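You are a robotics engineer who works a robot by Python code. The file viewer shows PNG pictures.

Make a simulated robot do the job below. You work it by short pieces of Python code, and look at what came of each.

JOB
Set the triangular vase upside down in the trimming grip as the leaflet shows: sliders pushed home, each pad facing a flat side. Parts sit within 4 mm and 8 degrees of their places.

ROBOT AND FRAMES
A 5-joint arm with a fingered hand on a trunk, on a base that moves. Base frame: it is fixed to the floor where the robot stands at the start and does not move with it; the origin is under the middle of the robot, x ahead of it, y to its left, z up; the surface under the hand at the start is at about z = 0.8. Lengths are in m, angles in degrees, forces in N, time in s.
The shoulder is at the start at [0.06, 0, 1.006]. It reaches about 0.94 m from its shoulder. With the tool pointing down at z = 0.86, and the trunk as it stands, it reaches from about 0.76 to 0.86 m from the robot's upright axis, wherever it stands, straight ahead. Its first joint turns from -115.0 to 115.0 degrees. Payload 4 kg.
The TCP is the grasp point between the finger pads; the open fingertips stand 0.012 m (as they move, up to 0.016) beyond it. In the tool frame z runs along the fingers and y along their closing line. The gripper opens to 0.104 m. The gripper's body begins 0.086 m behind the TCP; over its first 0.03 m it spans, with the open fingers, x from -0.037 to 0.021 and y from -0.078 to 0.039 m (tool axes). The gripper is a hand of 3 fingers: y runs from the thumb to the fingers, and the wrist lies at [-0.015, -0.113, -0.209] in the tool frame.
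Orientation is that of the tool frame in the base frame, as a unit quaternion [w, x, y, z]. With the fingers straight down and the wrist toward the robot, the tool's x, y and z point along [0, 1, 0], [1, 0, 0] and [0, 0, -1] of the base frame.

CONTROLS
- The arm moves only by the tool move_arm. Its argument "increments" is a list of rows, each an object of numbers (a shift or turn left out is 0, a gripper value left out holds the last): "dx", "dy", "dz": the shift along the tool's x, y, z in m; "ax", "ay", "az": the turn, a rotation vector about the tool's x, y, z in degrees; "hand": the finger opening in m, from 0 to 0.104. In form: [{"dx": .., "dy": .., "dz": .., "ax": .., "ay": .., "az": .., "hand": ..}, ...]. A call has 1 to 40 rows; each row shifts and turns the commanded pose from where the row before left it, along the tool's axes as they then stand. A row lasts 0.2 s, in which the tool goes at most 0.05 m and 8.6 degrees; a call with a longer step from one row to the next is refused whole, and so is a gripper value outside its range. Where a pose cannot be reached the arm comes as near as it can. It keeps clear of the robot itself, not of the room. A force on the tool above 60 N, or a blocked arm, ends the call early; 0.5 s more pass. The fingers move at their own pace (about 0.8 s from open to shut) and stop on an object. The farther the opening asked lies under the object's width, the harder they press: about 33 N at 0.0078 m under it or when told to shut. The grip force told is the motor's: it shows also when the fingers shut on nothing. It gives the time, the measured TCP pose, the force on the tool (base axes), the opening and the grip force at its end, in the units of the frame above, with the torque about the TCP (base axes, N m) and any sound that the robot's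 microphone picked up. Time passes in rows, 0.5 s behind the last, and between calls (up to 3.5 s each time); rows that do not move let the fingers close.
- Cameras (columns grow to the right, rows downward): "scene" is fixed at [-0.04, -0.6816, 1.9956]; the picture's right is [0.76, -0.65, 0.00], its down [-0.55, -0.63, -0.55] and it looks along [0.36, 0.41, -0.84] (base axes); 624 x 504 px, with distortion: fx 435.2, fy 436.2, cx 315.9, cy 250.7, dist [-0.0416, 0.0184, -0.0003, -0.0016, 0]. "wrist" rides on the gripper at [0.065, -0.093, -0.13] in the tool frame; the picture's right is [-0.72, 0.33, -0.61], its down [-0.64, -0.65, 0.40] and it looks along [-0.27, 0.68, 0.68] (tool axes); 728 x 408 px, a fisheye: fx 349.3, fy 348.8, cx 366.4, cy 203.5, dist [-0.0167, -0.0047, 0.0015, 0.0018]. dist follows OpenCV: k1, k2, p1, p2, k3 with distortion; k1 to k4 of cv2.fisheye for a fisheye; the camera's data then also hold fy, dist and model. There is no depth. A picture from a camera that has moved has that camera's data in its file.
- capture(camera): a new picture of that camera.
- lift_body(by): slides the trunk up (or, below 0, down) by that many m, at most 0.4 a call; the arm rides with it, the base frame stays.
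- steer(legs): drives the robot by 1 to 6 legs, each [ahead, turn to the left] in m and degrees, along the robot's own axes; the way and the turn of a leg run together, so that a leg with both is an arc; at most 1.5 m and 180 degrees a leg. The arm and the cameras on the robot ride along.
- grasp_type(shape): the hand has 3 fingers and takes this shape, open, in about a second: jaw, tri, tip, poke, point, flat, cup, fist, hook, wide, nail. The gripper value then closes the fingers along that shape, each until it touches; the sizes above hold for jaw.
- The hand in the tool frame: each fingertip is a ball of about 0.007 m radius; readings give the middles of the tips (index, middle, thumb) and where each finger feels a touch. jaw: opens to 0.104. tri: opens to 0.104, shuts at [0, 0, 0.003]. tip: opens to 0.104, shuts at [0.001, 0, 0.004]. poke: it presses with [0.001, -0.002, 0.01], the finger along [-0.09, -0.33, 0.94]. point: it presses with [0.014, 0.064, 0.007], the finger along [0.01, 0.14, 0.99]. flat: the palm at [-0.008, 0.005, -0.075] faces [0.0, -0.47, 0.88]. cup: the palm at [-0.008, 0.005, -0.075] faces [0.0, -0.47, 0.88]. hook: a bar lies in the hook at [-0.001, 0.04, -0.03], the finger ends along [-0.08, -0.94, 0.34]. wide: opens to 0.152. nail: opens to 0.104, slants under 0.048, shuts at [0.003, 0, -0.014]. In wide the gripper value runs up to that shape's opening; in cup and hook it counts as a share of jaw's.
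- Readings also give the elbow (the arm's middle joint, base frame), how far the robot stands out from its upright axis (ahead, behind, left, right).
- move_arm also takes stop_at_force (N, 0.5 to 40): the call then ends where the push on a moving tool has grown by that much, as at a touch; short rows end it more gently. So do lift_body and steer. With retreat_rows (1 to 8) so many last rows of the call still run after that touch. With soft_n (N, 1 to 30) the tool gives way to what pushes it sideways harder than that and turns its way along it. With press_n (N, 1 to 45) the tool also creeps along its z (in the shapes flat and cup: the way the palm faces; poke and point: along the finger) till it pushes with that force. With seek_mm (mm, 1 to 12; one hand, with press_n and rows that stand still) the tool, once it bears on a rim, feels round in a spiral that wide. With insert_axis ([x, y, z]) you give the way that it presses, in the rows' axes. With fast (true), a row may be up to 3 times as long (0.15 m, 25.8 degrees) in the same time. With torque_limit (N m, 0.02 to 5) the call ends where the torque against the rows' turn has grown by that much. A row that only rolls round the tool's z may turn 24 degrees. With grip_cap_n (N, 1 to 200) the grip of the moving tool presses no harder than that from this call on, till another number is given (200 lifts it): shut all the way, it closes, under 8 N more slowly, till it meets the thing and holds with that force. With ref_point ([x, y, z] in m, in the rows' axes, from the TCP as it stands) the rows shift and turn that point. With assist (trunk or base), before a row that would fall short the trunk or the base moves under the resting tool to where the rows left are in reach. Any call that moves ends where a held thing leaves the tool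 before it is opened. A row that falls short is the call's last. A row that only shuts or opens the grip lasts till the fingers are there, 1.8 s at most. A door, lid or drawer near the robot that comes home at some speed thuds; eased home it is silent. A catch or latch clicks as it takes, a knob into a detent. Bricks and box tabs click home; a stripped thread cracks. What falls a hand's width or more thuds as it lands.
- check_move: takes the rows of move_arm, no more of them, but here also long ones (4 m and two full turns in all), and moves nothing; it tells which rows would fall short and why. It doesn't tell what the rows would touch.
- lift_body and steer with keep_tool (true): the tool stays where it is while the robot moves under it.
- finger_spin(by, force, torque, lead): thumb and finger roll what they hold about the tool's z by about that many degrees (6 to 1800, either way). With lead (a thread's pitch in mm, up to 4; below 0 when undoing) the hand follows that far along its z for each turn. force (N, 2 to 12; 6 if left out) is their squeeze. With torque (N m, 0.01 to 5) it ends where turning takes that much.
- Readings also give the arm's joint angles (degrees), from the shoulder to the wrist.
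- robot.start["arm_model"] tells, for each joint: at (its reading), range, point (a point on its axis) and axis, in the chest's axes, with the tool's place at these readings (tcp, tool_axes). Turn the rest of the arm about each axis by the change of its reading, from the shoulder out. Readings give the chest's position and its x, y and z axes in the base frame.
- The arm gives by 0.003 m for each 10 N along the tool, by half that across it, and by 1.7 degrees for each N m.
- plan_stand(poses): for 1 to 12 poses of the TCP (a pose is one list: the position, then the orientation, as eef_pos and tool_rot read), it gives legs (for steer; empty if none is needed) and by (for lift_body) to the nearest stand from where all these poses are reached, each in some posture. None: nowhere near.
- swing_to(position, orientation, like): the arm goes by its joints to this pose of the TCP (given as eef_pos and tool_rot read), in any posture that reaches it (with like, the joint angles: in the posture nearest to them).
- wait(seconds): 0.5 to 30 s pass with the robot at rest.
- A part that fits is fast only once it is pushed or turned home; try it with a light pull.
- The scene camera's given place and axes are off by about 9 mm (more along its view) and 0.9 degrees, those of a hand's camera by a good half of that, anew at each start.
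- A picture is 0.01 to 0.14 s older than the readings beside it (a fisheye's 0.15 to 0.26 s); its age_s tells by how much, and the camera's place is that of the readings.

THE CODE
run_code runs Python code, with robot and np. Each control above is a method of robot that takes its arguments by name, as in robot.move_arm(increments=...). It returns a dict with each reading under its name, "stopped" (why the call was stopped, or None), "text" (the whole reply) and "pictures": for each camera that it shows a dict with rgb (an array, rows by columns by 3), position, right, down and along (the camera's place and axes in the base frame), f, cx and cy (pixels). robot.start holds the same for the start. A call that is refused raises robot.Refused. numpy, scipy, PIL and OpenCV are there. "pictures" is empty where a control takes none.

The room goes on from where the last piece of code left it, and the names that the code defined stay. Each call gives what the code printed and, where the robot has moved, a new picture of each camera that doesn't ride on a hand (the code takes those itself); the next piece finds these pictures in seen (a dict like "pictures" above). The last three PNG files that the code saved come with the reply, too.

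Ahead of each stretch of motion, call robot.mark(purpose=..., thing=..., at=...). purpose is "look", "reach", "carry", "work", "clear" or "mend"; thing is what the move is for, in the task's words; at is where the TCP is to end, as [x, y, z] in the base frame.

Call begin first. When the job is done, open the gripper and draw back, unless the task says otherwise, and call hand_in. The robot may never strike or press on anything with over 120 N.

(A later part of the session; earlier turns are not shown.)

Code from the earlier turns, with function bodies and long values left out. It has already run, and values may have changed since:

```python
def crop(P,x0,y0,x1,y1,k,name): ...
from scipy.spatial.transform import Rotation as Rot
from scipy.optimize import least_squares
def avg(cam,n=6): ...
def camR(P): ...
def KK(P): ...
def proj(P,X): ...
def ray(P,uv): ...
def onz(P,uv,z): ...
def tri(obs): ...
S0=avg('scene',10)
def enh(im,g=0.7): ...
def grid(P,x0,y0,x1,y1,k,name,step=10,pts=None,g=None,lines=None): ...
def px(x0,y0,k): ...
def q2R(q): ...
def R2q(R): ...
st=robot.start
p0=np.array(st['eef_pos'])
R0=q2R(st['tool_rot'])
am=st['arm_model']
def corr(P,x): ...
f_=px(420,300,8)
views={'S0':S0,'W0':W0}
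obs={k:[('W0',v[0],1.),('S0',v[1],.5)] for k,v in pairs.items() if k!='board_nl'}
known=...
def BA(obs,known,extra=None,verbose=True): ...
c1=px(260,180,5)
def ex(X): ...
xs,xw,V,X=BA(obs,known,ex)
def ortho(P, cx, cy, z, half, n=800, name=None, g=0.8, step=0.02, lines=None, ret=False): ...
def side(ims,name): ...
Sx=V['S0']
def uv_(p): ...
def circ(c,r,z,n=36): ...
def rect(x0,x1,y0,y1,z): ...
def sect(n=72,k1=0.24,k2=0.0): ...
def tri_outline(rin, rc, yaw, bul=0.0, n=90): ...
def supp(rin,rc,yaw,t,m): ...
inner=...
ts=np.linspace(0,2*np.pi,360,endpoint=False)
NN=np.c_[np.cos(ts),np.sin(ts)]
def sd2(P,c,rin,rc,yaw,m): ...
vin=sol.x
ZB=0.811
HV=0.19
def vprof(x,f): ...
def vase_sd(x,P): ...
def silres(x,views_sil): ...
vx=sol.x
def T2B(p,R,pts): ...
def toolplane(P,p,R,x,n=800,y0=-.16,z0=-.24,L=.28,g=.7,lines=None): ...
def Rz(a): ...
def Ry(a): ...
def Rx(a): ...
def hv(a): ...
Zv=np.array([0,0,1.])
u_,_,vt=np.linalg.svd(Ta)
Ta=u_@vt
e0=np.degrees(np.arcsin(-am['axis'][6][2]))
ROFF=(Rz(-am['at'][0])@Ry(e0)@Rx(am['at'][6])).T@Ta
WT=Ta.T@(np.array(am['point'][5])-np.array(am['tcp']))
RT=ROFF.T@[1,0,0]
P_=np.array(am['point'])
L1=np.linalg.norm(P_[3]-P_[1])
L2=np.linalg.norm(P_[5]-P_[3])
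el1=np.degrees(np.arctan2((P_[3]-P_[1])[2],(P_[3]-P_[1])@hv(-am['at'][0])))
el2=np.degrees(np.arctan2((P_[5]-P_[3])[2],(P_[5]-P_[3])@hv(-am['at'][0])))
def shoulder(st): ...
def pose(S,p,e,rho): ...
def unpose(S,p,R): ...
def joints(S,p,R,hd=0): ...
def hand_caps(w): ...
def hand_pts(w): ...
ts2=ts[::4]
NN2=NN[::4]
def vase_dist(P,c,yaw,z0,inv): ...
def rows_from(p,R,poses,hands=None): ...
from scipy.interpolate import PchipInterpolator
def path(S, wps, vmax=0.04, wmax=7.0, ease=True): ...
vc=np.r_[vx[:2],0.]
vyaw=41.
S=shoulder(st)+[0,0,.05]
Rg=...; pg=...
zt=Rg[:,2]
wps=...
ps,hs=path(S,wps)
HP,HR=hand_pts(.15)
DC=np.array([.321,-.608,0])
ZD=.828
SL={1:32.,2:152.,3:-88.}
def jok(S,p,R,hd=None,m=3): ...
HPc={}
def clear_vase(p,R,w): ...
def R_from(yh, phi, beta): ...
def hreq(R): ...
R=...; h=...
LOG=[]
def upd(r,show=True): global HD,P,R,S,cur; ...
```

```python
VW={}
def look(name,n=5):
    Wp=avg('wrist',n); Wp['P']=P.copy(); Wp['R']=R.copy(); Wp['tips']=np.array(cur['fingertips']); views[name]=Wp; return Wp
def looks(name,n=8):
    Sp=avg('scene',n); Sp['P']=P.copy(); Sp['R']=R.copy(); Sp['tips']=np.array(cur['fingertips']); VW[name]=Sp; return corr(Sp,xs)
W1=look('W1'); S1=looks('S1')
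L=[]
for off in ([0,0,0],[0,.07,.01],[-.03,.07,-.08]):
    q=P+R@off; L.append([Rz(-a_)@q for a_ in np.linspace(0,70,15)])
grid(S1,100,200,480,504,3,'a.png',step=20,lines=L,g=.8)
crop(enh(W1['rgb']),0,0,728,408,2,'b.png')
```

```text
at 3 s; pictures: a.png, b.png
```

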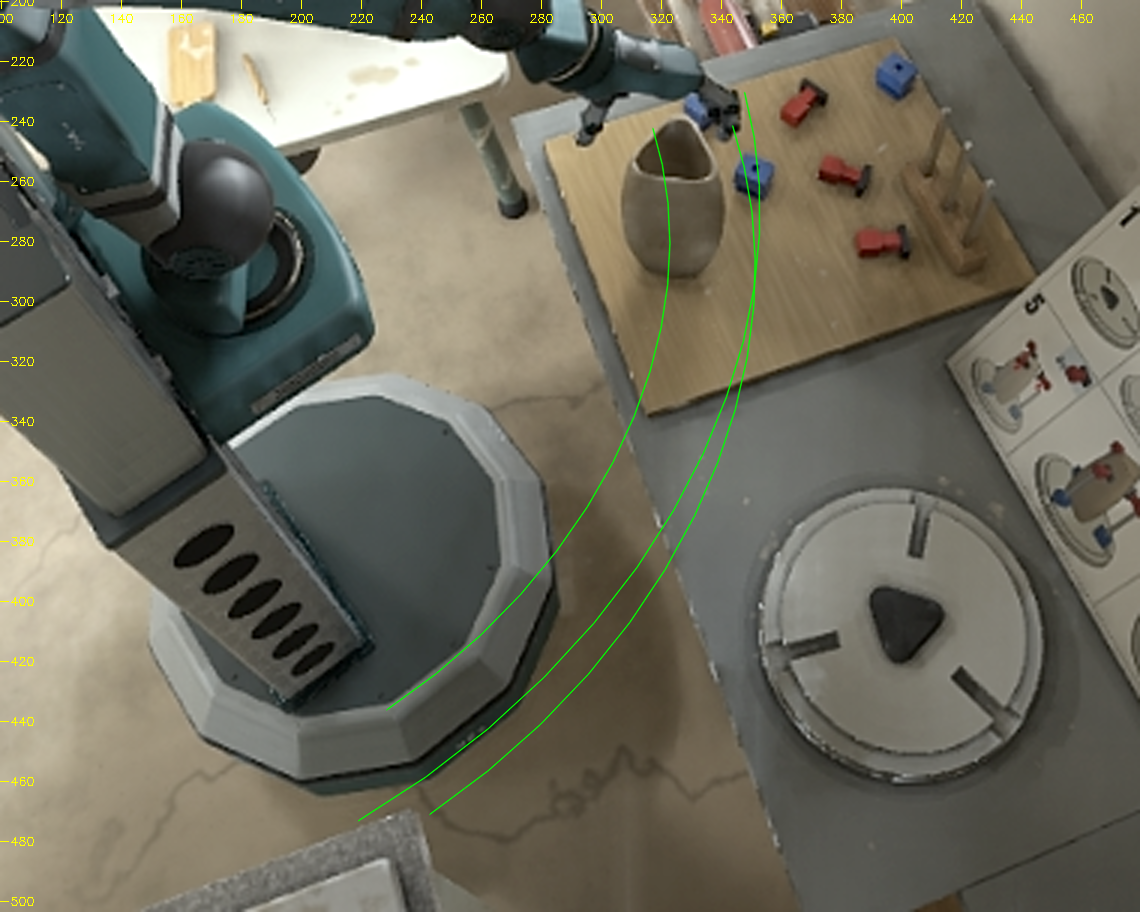

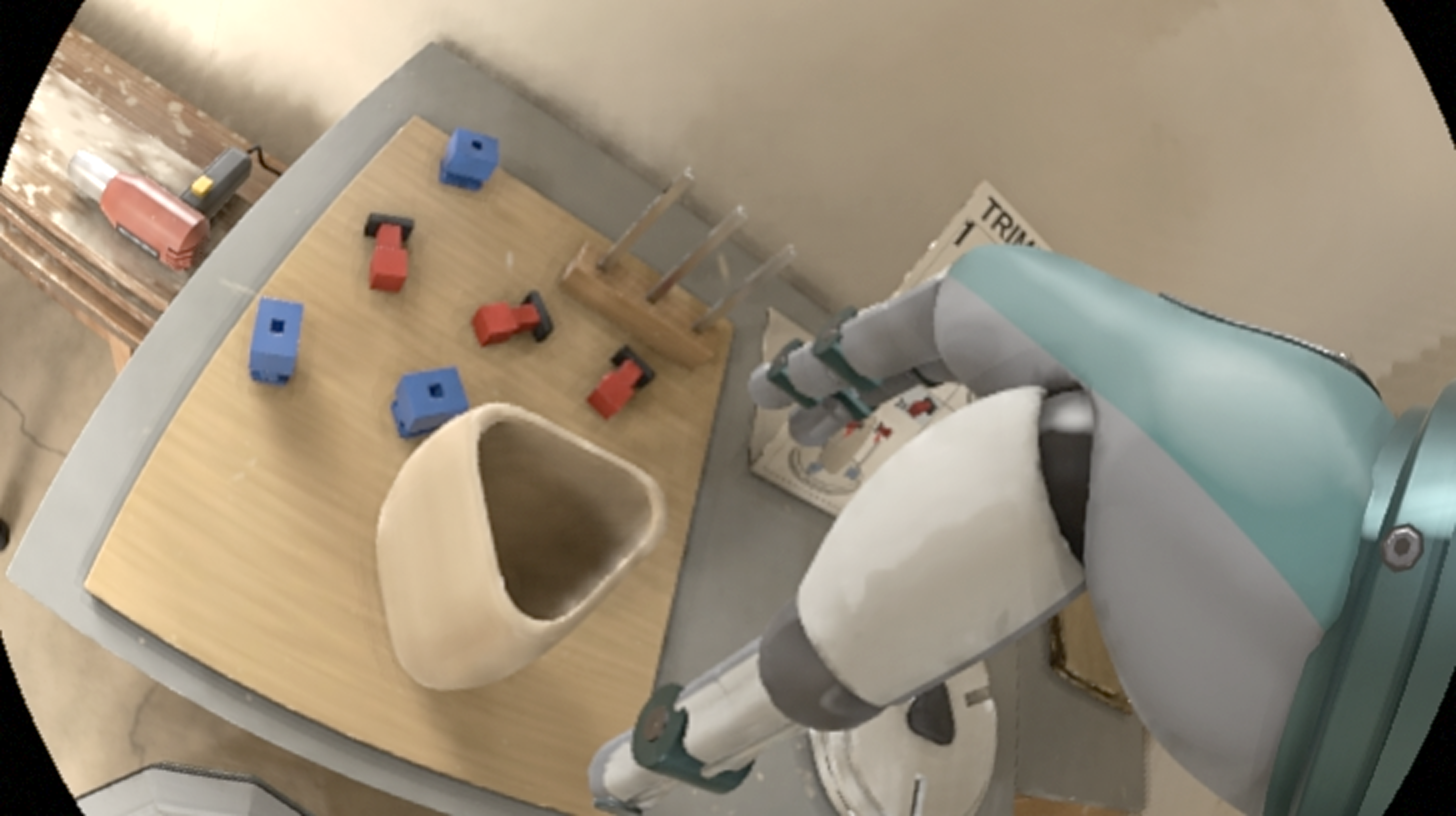

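```python
upd(robot.steer(legs=[[0,-44]]))
W2=look('W2'); S2=looks('S2')
crop(enh(W2['rgb']),0,0,728,408,2,'a.png')
```

```text
t 5.2 stop None P [ 0.1445 -0.4145  1.0783] herho [-76.9  53.    0.5   0.1] S [ 0.0424 -0.0439  1.0652] base [0.0011, -0.0019, -46.1]
  F [0.4, -0.2, 0.1] T [0.0, -0.01, 0.01] gap 0.1036 grip 0.1 J [30.7, -17.7, 0.0, 132.2, 0.0, 28.5, 0.7]
at 5 s; pictures: scene, a.png
```

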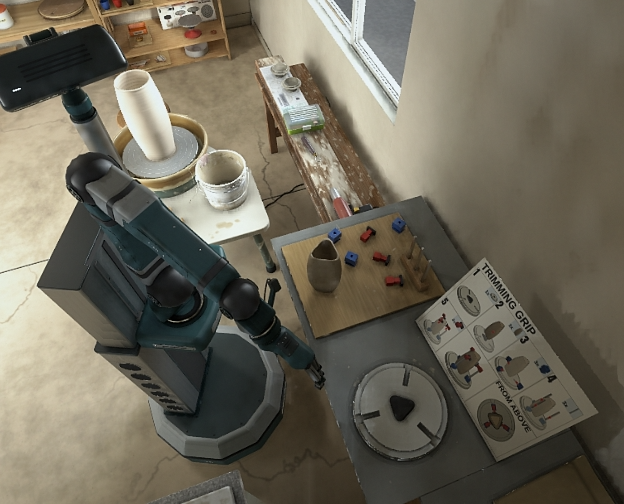

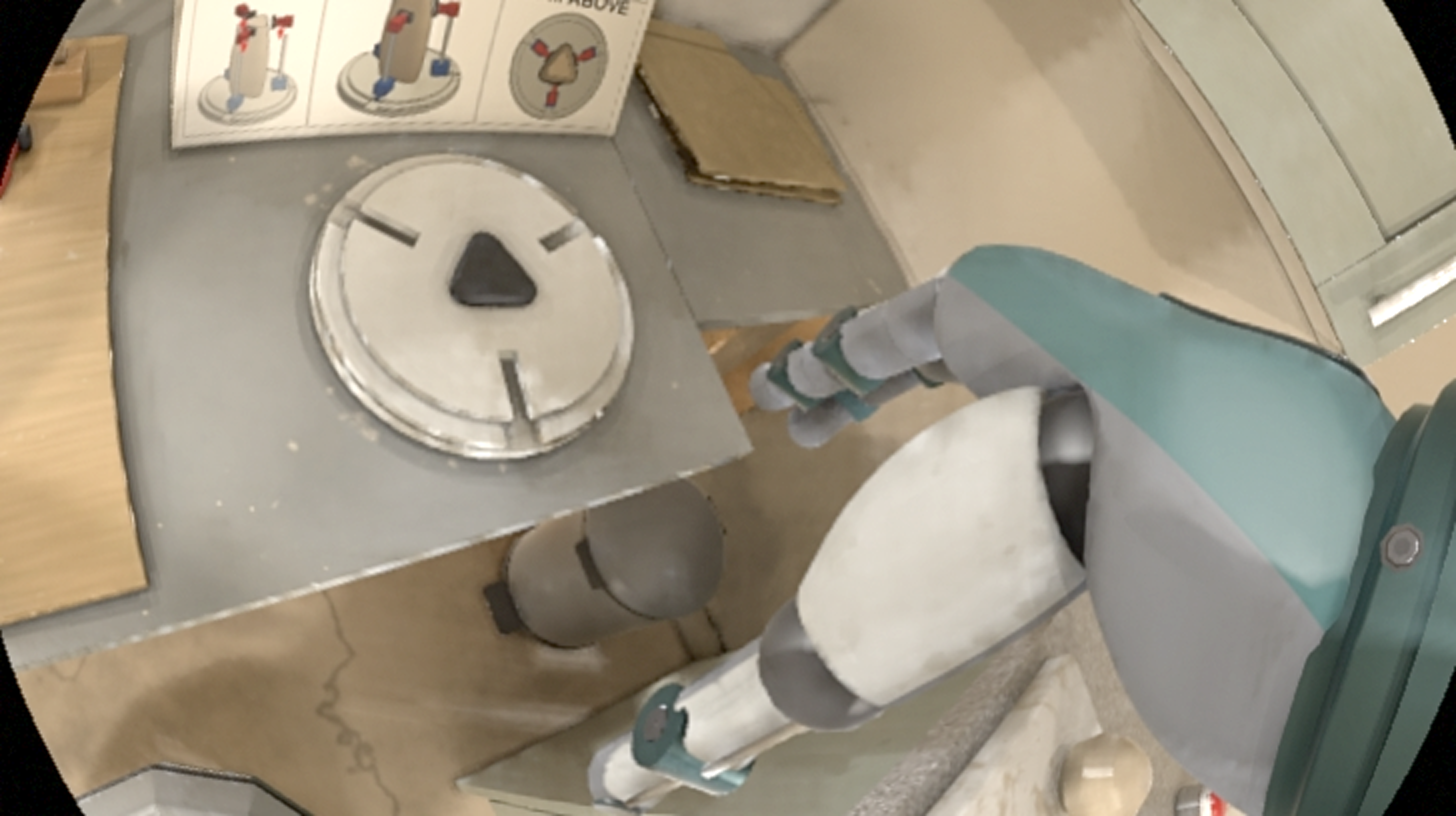

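```python
grid(W2,140,65,330,240,7,'a.png',g=.9)
Sa=dict(S0); Sa['rgb']=((S0['rgb'].astype(float)+VW['S1']['rgb']+VW['S2']['rgb'])/3+.5).astype(np.uint8)
grid(Sa,335,345,460,470,10,'b.png',g=.9)
grid(W1,0,10,400,330,4,'c.png',g=.9,step=20)
```

```text
at 5 s; pictures: a.png, b.png, c.png
```

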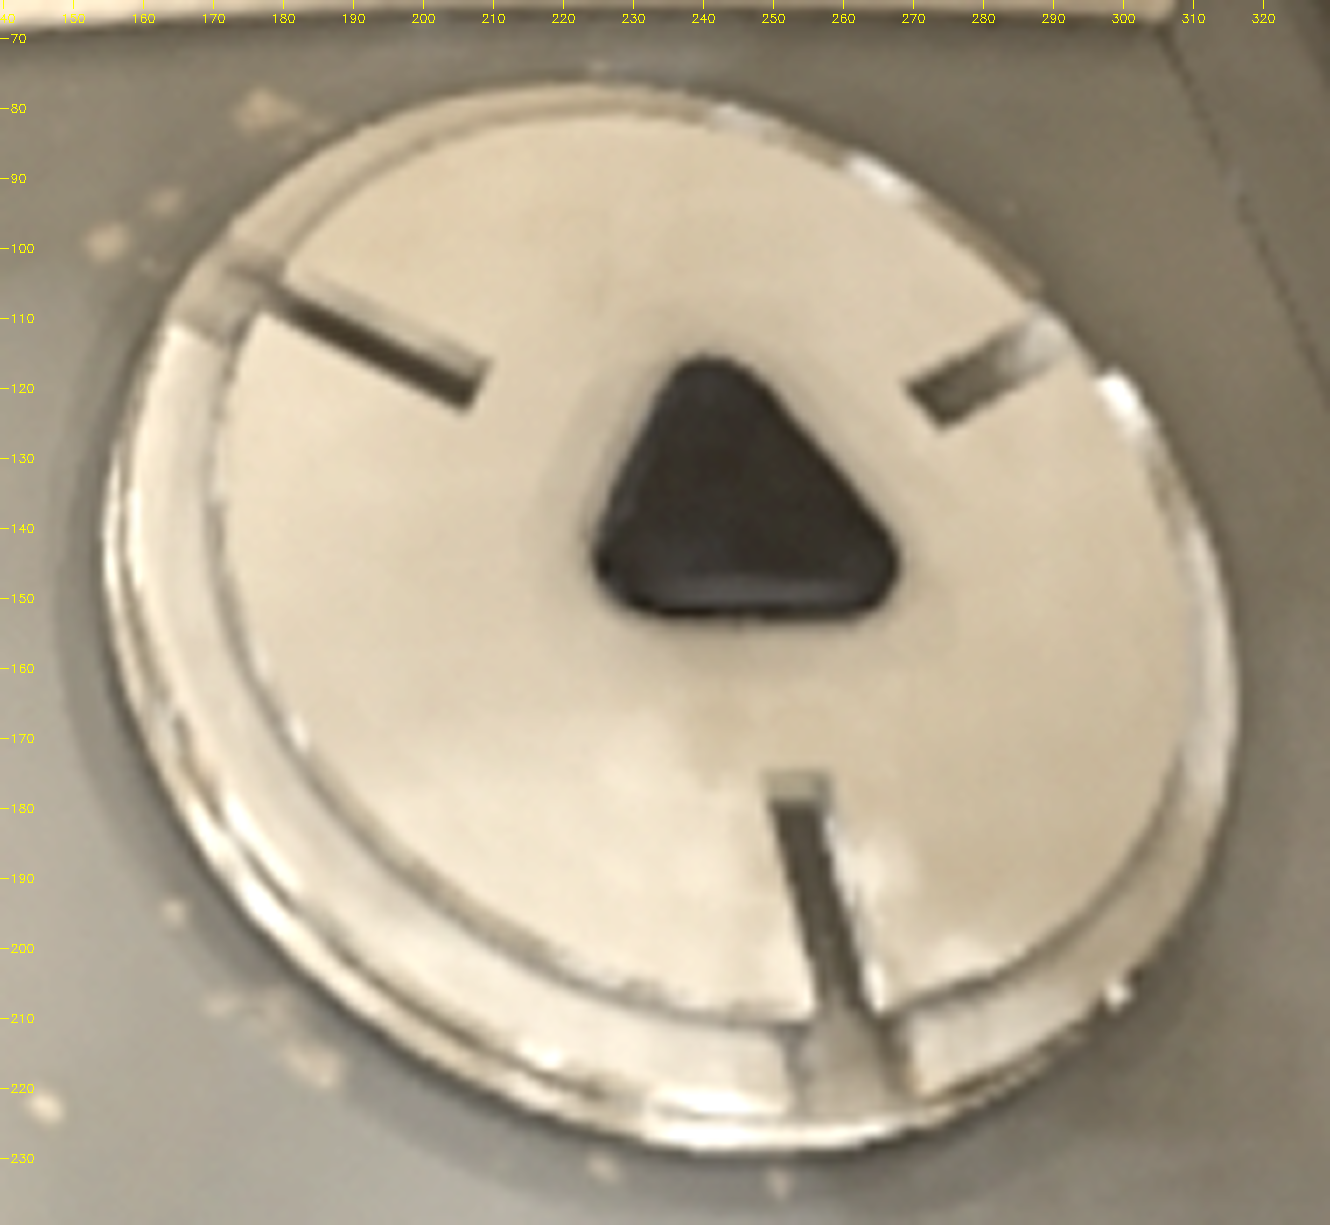

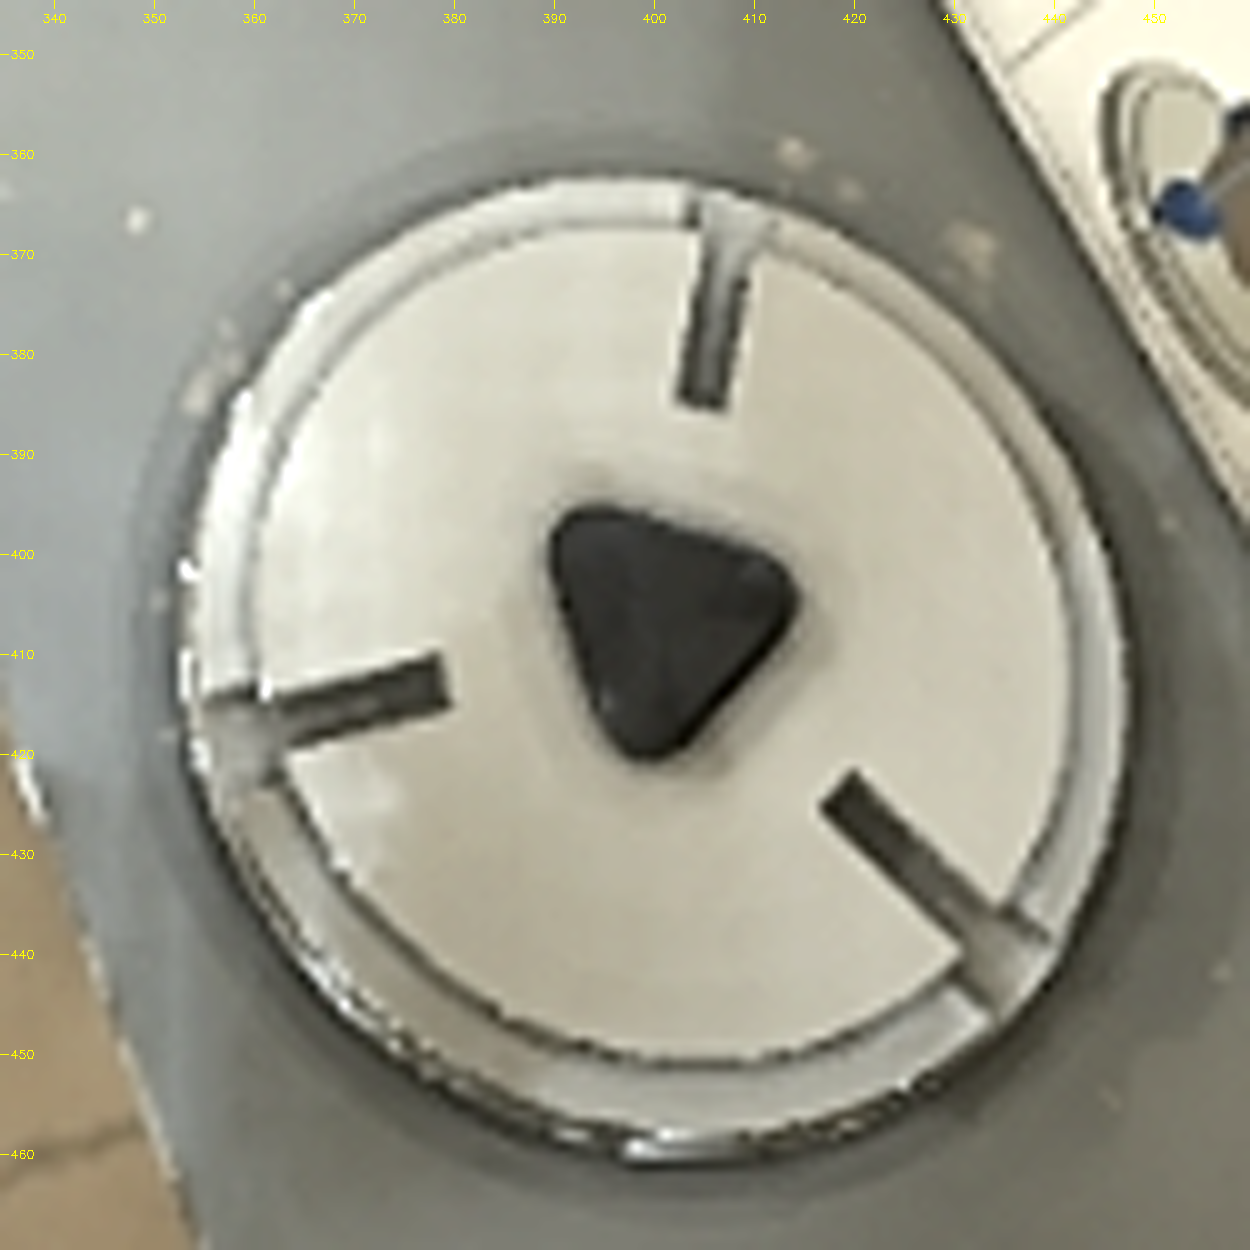

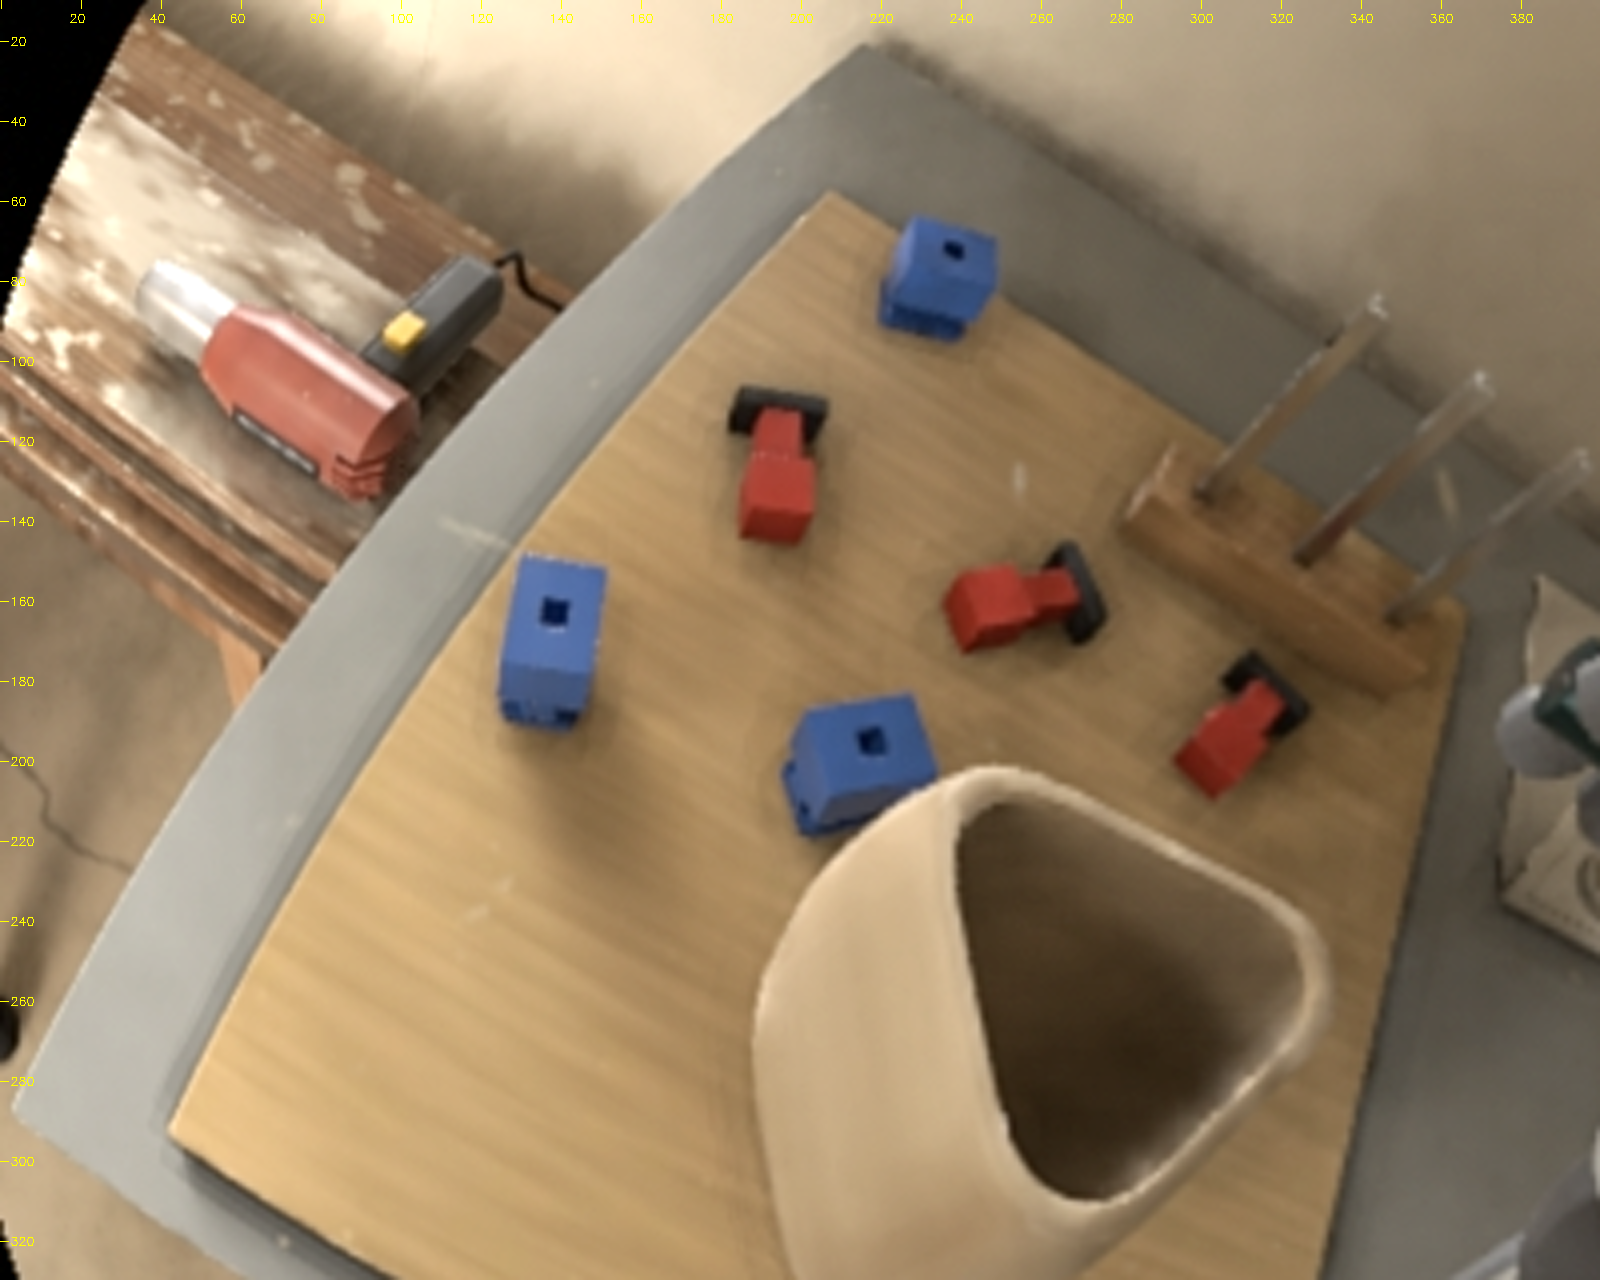

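```python
a2=px(140,65,7); b2=px(335,345,10); c2=px(0,10,4); w2=px(0,0,2)
def add(n,v,uv,s=.7): obs.setdefault(n,[]).append((v,uv,s))
for n,uv in {'A_hole':(555,611),'B_hole':(872,741),'C_hole':(953,249),'board_fl':(832,190),'speck':(1019,481),'yellow':(404,331),'board_nl':(168,1132),'rod1top':(1375,307),'rod2top':(1478,386),'rod3top':(1580,463),'board_fr':(1469,612)}.items(): add(n,'W1',c2(*uv),1.)
add('tab_fl','W1',c2(865,42),1.); add('tab_fl','S0',c1(805,78))
add('tab_nl','W1',c2(10,1108),1.); add('tab_nl','S0',c1(52,296))
obs.pop('slot3_end'); obs.pop('slot2_end')
for n,(uw,us) in {'s1a':((492,360),(727,412)),'s1b':((468,412),(675,403)),'s2a':((765,772),(441,652)),'s2b':((827,771),(453,707)),'s3a':((903,383),(855,768)),'s3b':((942,431),(818,805)),
  'sp1':((46,1107),(137,219)),'sp2':((104,241),(793,151)),'sp3':((165,202),(848,187)),'sp4':((173,910),(285,289)),'sp5':((603,1167),(158,600)),'sp6':((314,1065),(197,392))}.items():
    add(n,'W2',a2(*uw),.6); add(n,'S0',b2(*us),.4)
add('s3a','W0',f_(708,318),1.); add('s3b','W0',f_(722,377),1.)
add('leafBL','W2',w2(172,149),1.); add('leafBL','W1',c2(1497,900),1.); add('leafBL','S0',c1(777,705))
add('board_fr','W2',w2(127,36),1.); add('board_nr','W2',w2(145,586),1.); add('board_nr','S0',c1(280,790))
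def ex(X):
    r=[(X['A_hole'][2]-X['B_hole'][2])/3e-4,(X['C_hole'][2]-X['B_hole'][2])/3e-4,(X['rod1top'][2]-X['rod3top'][2])/5e-4]
    r+=[(X[k][2]-X['speck'][2])/7e-4 for k in('board_fl','board_fr','board_nl','board_nr')]
    r+=[(X[k][2]-X['s1a'][2])/3e-4 for k in('s1b','s2a','s2b','s3a','s3b')]
    r+=[(X[k][2]-X['sp1'][2])/3e-4 for k in('sp2','sp3','sp4','sp5','sp6')]+[(X[k][2]-X['sp1'][2])/1e-3 for k in('tab_fl','tab_nl')]
    return r
xs,xw,V,X=BA(obs,known,ex)
print('cabinet foot',uv_(onz(V['W2'],[w2(457,781),w2(700,660)],0.0)),uv_(onz(V['W2'],[w2(457,781)],0.08)))
print('bin',uv_(onz(V['W2'],[w2(487,590),w2(500,630),w2(570,645)],0.02)))
grid(Sx|{'rgb':VW['S2']['rgb']},190,250,350,410,7,'a.png',g=.7)
grid(W2,80,0,340,80,6,'b.png',g=1)
```

```text
scene [ 1.7937 -4.1477 -7.4908] [0.6391 0.238  0.866 ] wrist [-1.8495 -0.3693  3.2652] [ 0.0904  0.1289 -0.1603] sd [1.0926 1.1608 1.5124] [0.2425 0.22   0.1698]
A_hole [ 0.5657 -0.0872  0.8449] [('W0', [0.2, -0.2]), ('S0', [-0.0, 0.2]), ('W1', [-0.3, 0.0])]
B_hole [ 0.5444 -0.1895  0.8449] [('W0', [-0.1, -0.2]), ('S0', [0.1, 0.2]), ('W1', [-0.2, 0.2])]
C_hole [ 0.7585 -0.1994  0.8449] [('W0', [0.1, -0.1]), ('S0', [-0.1, -0.2]), ('W1', [0.2, 0.3])]
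board_fl [ 0.8145 -0.1514  0.8073] [('W0', [-0.2, -0.0]), ('S0', [0.0, 0.0]), ('W1', [0.1, 0.0])]
rod1top [ 0.6785 -0.3134  0.9527] [('W0', [-0.2, -0.8]), ('S0', [-0.0, -0.0]), ('W1', [0.3, 0.8])]
rod2top [ 0.6631 -0.355   0.952 ] [('W0', [-0.3, -0.3]), ('S0', [-0.1, 0.2]), ('W1', [0.3, -0.1])]
rod3top [ 0.6452 -0.3975  0.9527] [('W0', [-0.5, 0.0]), ('S0', [-0.0, 0.1]), ('W1', [0.4, -0.1])]
rod1bot [ 0.6795 -0.3138  0.8386] [('W0', [-0.0, -0.5]), ('S0', [-0.1, 0.3])]
rod2bot [ 0.6622 -0.3566  0.8387] [('W0', [0.0, -0.2]), ('S0', [-0.0, 0.1])]
rod3bot [ 0.6443 -0.398   0.8398] [('W0', [0.0, -0.1]), ('S0', [-0.0, 0.1])]
speck [ 0.6869 -0.2483  0.8072] [('W0', [-0.2, 0.2]), ('S0', [0.2, 0.1]), ('W1', [-0.2, -0.1])]
board_fr [ 0.6869 -0.4691  0.8072] [('W0', [0.3, -0.6]), ('S0', [-0.1, 0.5]), ('W1', [0.2, -0.1]), ('W2', [-0.3, 0.1])]
yellow [0.7986 0.0297 0.6701] [('W0', [0.3, 0.2]), ('S0', [0.0, -0.1]), ('W1', [-0.3, 0.0])]
leafTL [ 0.6899 -0.5156  1.063 ] [('W0', [-0.1, 0.9]), ('S0', [0.1, -0.4])]
one [ 0.663  -0.5217  1.0262] [('W0', [-0.0, 0.3]), ('S0', [0.0, -0.1])]
board_nl [0.4107 0.0092 0.8072] [('W0', [0.6, -0.0]), ('S0', [-0.3, -0.2]), ('W1', [-0.1, -0.1])]
tab_fl [ 0.9405 -0.1486  0.7975] [('W1', [0.4, -0.1]), ('S0', [-0.3, -0.1])]
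tab_nl [0.4094 0.0646 0.7976] [('W1', [0.1, -0.0]), ('S0', [-0.1, -0.0])]
s1a [ 0.3723 -0.5847  0.8285] [('W2', [-0.2, 0.1]), ('S0', [0.1, 0.1])]
s1b [ 0.364  -0.573   0.8285] [('W2', [0.1, 0.0]), ('S0', [0.0, -0.1])]
s2a [ 0.2693 -0.5764  0.8286] [('W2', [-0.1, -0.0]), ('S0', [-0.0, 0.1])]
s2b [ 0.2623 -0.5881  0.8285] [('W2', [0.2, 0.2]), ('S0', [0.2, -0.2])]
s3a [ 0.3275 -0.6687  0.8285] [('W2', [-0.2, -0.4]), ('S0', [-0.2, 0.1]), ('W0', [0.5, 0.5])]
s3b [ 0.3134 -0.6685  0.8285] [('W2', [-0.3, -0.4]), ('S0', [-0.1, 0.2]), ('W0', [0.1, 0.5])]
sp1 [ 0.2995 -0.4322  0.7976] [('W2', [0.1, -0.1]), ('S0', [-0.1, -0.1])]
sp2 [ 0.4537 -0.5443  0.7976] [('W2', [-0.0, 0.2]), ('S0', [0.1, -0.0])]
sp3 [ 0.4572 -0.5621  0.7977] [('W2', [-0.1, 0.2]), ('S0', [0.1, 0.1])]
sp4 [ 0.3166 -0.4745  0.7976] [('W2', [0.1, -0.0]), ('S0', [-0.1, -0.1])]
sp5 [ 0.2306 -0.5126  0.7976] [('W2', [0.0, 0.1]), ('S0', [0.1, -0.1])]
sp6 [ 0.2777 -0.479   0.7976] [('W2', [0.0, -0.1]), ('S0', [-0.0, -0.0])]
leafBL [ 0.5475 -0.466   0.7998] [('W2', [-0.2, 0.1]), ('W1', [0.1, 0.2]), ('S0', [0.2, -0.1])]
board_nr [ 0.2846 -0.3058  0.8072] [('W2', [0.4, -0.6]), ('S0', [-0.9, -0.4])]
S0 [ 0.9 -0.6]
S0 [ 0.8 -0.2]
S0 [-2.5  0.2]
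S0 [3.  0.7]
S0 [-0.7  0.3]
W0 [-0.6  0.9]
W0 [-0.6 -0.2]
W0 [2.5 0. ]
cabinet foot [[ 0.0798 -0.4968  0.    ]
 [ 0.0705 -1.0769  0.    ]] [[ 0.0937 -0.4785  0.08  ]]
bin [[ 0.3691 -0.695   0.02  ]
 [ 0.294  -0.6875  0.02  ]
 [ 0.2187 -0.8054  0.02  ]]
at 5 s; pictures: a.png, b.png
```

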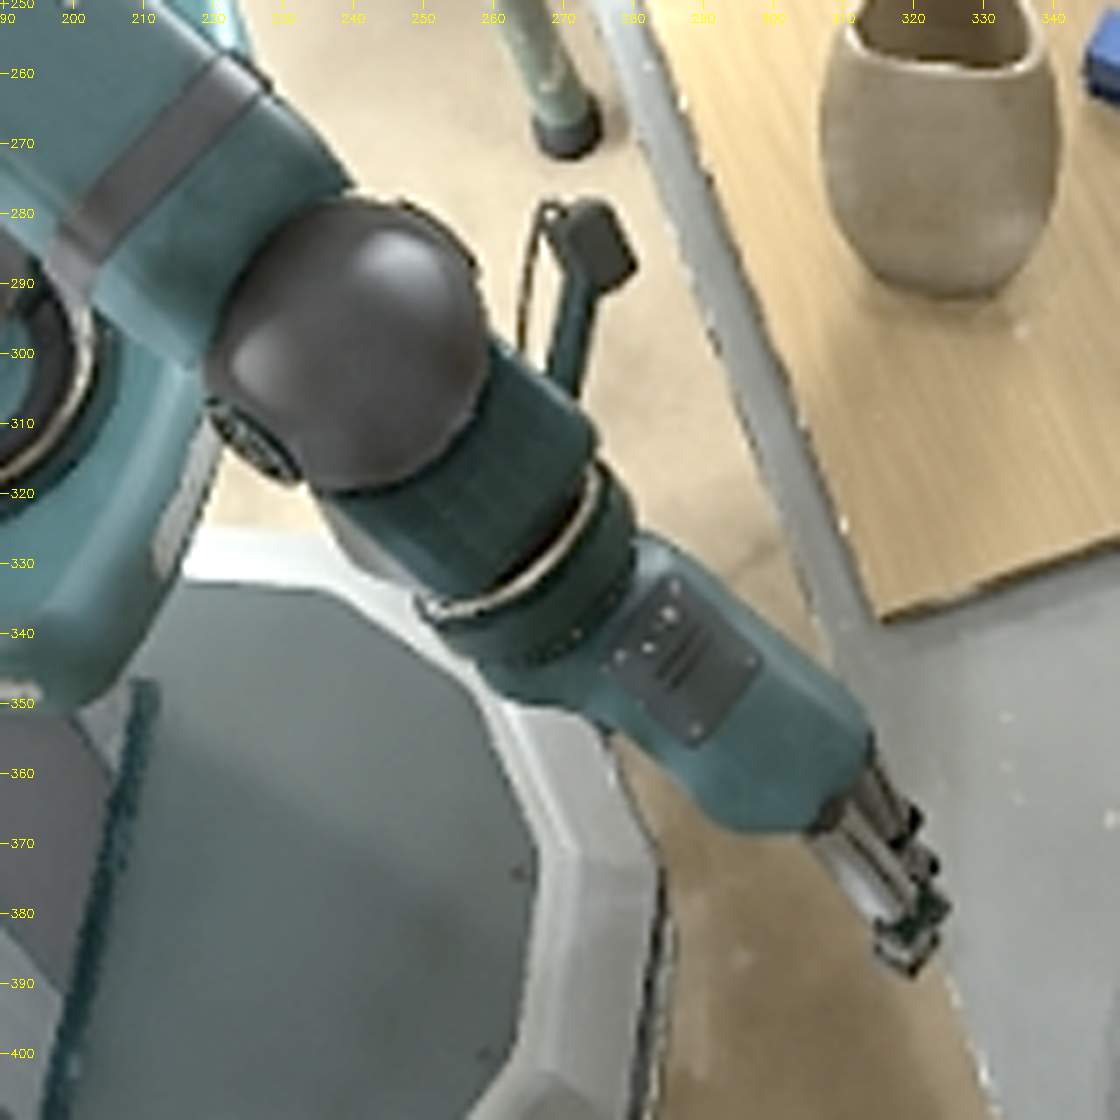

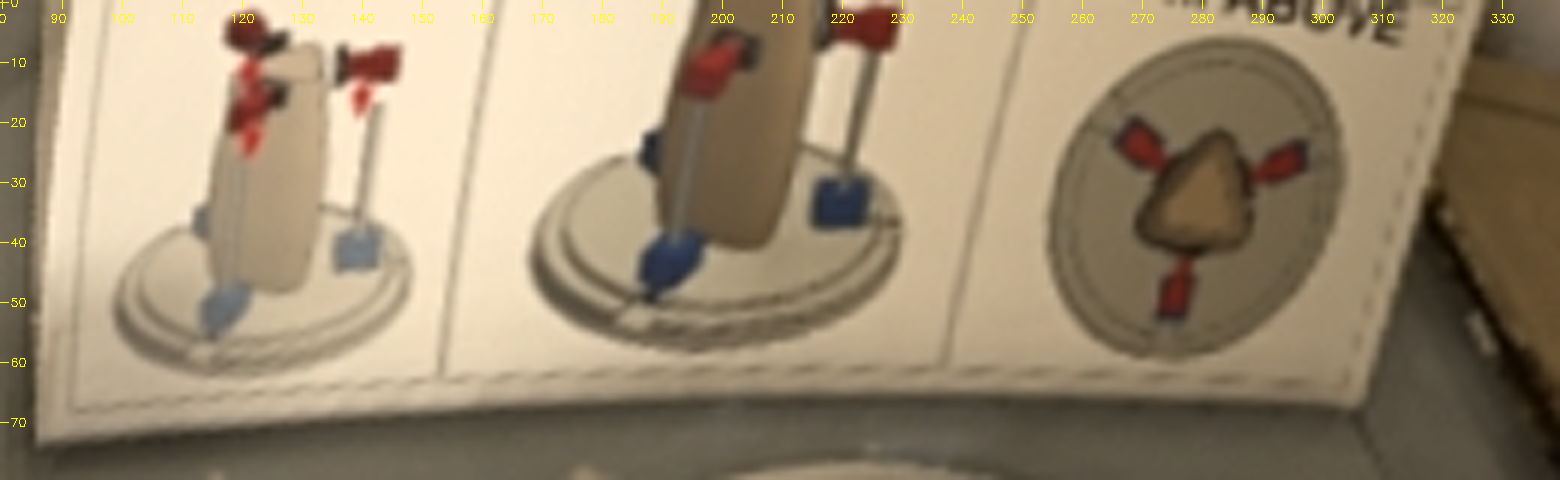

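```python
DC=np.array([.3181,-.6099,0]); ZD=.8285; SL={1:32.1,2:152.1,3:-87.9}; ZB=.8072
upd(robot.steer(legs=[[0,-26],[-0.16,0]]))
upd(robot.grasp_type(shape='wide')); print(cur['fingertips'])
# vase fit again with the new calibration
aw1=c2
inner1=np.array([aw1(*p) for p in [(958,840),(962,900),(972,980),(988,1060),(1005,1140),(1040,1188),(1090,1202),(1135,1188),(1200,1130),(1270,1050),(1303,1005),(1300,950),(1265,912),(1190,868),(1110,828),(1040,801),(990,805),(965,820)]])
def fitmouth(x):
    r=[sd2(onz(Pv,uv,x[5])[:,:2],x[:2],x[2],x[3],x[4],0.02) for Pv,uv in((V['W0'],inner),(V['W1'],inner1))]
    return np.concatenate(r)
sol=least_squares(fitmouth,np.r_[vin[:5],1.0],x_scale=[.001]*4+[.03,.001]); print(sol.x,np.degrees(sol.x[4]),np.round(sol.fun*1e3,1))
side([ortho(V['W1'],0.424,-0.196,sol.x[5],0.06),ortho(corr(VW['S2'],xs),0.424,-0.196,sol.x[5],0.06)],'a.png')
```

```text
t 8.4 stop None P [-0.1013 -0.2835  1.0794] herho [-103.1   53.     0.7   -0.1] S [-0.0289  0.0949  1.0657] base [-0.0454, 0.1488, -72.4]
  F [0.5, 0.1, -0.3] T [0.0, 0.01, -0.01] gap 0.1036 grip 0.1 J [30.7, -17.7, 0.0, 132.2, 0.0, 28.4, 0.6]
t 9.3 stop None P [-0.1014 -0.2831  1.0795] herho [-103.1   53.     0.7   -0.1] S [-0.029   0.0952  1.0657] base [-0.0453, 0.1487, -72.4]
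  F [-0.2, 0.0, 0.3] T [-0.01, 0.02, 0.0] gap 0.1498 grip 0.0 J [30.7, -17.7, 0.0, 132.2, 0.0, 28.4, 0.6]
[[0.0062, 0.082, -0.0133], [-0.0112, 0.0812, -0.0124], [0.0012, -0.0826, -0.0141]]
[ 0.4229 -0.1942  0.0265  0.0385  0.7096  1.0023] 40.65573892360018 [-0.8 -0.5 -0.3 -0.5 -0.4  0.1  0.5  1.6  1.3  0.8  0.5  0.5 -0.5 -1.5
 -1.9 -0.7  0.3  0.7  0.8  0.7  0.9  0.1 -0.5 -0.5 -0.3 -0.8 -0.1 -0.
  0.3  0.6  0.1  0.1  0.4 -0.9 -0.6  0.4 -0.   0.7  0.6 -0.7 -0.7  0.1]
at 9 s; pictures: scene, a.png
```

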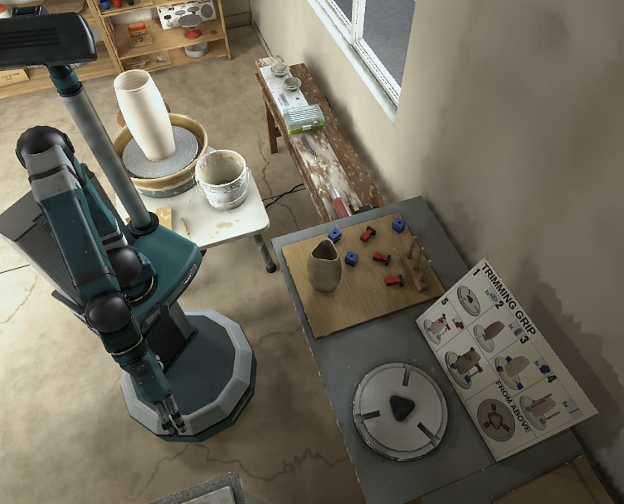

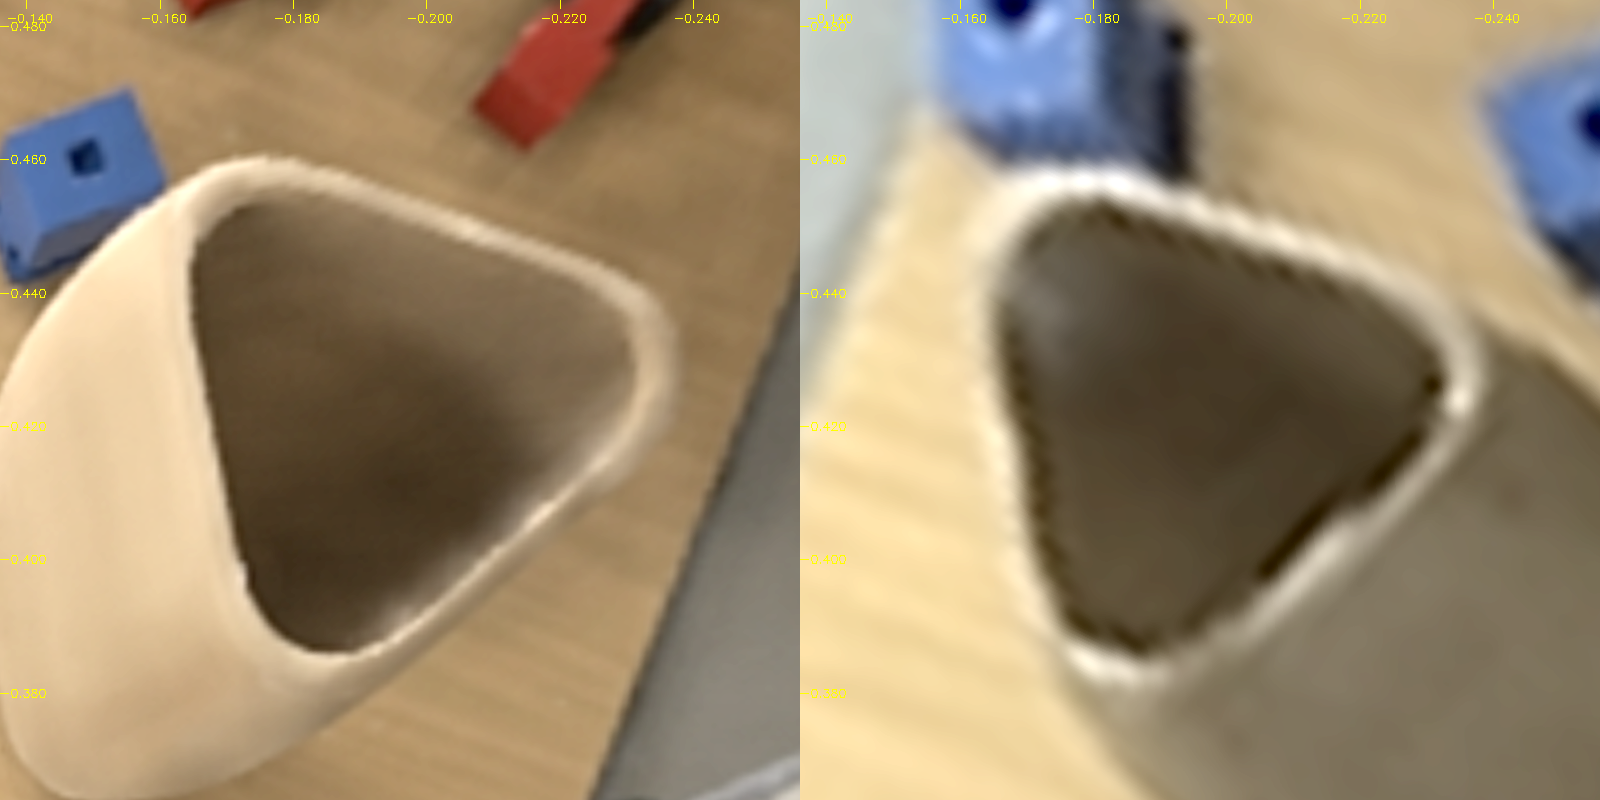

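```python
HV=.195; vc=np.array([.4229,-.1942,0]); vyaw=40.7
CP,CR=P.copy(),R.copy()   # commanded pose as I track it
def sync():
    global CP,CR
    CP,CR=P.copy(),R.copy()
def here(hand=None):
    h,e,rho,off=unpose(S,CP,CR); return np.r_[CP,e,rho,HAND if hand is None else hand]
HAND=.152
def run(ps,hs=None,**kw):
    global CP,CR,HAND
    r=upd(robot.move_arm(increments=rows_from(CP,CR,ps,hs),**kw))
    if hs is not None and hs[-1] is not None: HAND=hs[-1]
    dp=P-ps[-1][0]; dr=np.degrees(Rot.from_matrix(R@ps[-1][1].T).as_rotvec())
    print('  off aim mm',np.round(dp*1e3,1),'deg',np.round(dr,2))
    if r['stopped'] or np.linalg.norm(dp)>.004: sync()
    else: CP,CR=ps[-1][0].copy(),ps[-1][1].copy()
    return r
def chk(ps,hs=None):
    print(robot.check_move(increments=rows_from(CP,CR,ps,hs))['text'])
pg=np.r_[vc[:2],.892]
for i in range(3):
    Rg,h=pose(S,pg,0,90); pg=np.r_[vc[:2],.892]-Rg@[0,-.0085,-.006]
zt=Rg[:,2]; print(pg,h,np.degrees(np.arctan2(Rg[1,1],Rg[0,1])),joints(S,pg,Rg,HD)[0])
pre=pg-.07*zt
mid=np.r_[S[:2]+.44*hv(-68)[:2],1.0]
wps=[here(),np.r_[mid,24,50,.152],np.r_[pre,0,90,.152]]
ps,hs=path(S,wps,vmax=.045,wmax=8)
HP,HR=hand_pts(.15)
for q,Q in ps:
    H_=T2B(q,Q,HP); print(q,joints(S,q,Q,HD)[0].round(0),round((vase_dist(H_,vc,vyaw,ZB,False)-HR).min(),3),round((H_[:,2]-HR).min(),3))
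chk(ps,hs)
```

```text
[ 0.4289 -0.2027  0.892 ] -36.75154014220585 -89.74880757574634 [-35.6483  54.3051 129.7332 -94.0349  90.    ]
[-0.0878 -0.2882  1.0762] [ 29. -18. 133.  26.   4.] 0.419 1.064
[-0.059  -0.2969  1.0684] [ 25. -19. 137.  19.  10.] 0.395 1.052
[-0.021  -0.3047  1.0569] [ 20. -18. 141.  10.  18.] 0.364 1.035
[ 0.0165 -0.3093  1.0445] [ 15. -17. 146.  -0.  26.] 0.333 1.019
[ 0.0534 -0.3116  1.0314] [ 11. -14. 149. -11.  34.] 0.295 1.004
[ 0.0896 -0.3126  1.0179] [  6. -10. 152. -23.  41.] 0.257 0.99
[ 0.1253 -0.3127  1.0041] [  2.  -3. 153. -35.  48.] 0.218 0.977
[ 0.1605 -0.3107  0.9899] [ -3.   5. 154. -48.  55.] 0.181 0.964
[ 0.1951 -0.3017  0.9748] [ -7.  14. 154. -60.  61.] 0.145 0.951
[ 0.2288 -0.2874  0.9591] [-12.  23. 153. -72.  67.] 0.109 0.938
[ 0.2616 -0.2695  0.943 ] [-16.  31. 151. -82.  73.] 0.076 0.922
[ 0.2936 -0.2493  0.9267] [-21.  40. 148. -91.  79.] 0.049 0.894
[ 0.3249 -0.2276  0.9103] [-26.  47. 144. -98.  84.] 0.034 0.865
[ 0.3481 -0.2109  0.8978] [ -29.   53.  140. -102.   88.] 0.035 0.844
[ 0.3589 -0.203   0.892 ] [ -31.   55.  139. -103.   90.] 0.039 0.834
would fall short: row 2, 5, 6, 7, 8, 9, 10, 11, 12, 13, 14, 15 (row 2: joint 2 at its end (1 is at the shoulder); short by 0.02 m and 4.0 degrees; another posture of the arm reaches the last pose; with assist the robot looks for a place from which the rows are in reach)
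fingertips at the last pose, as now bent (base frame): [[0.339, -0.283, 0.897], [0.34, -0.283, 0.88], [0.351, -0.118, 0.892]]
at 9 s; pictures: scene
```

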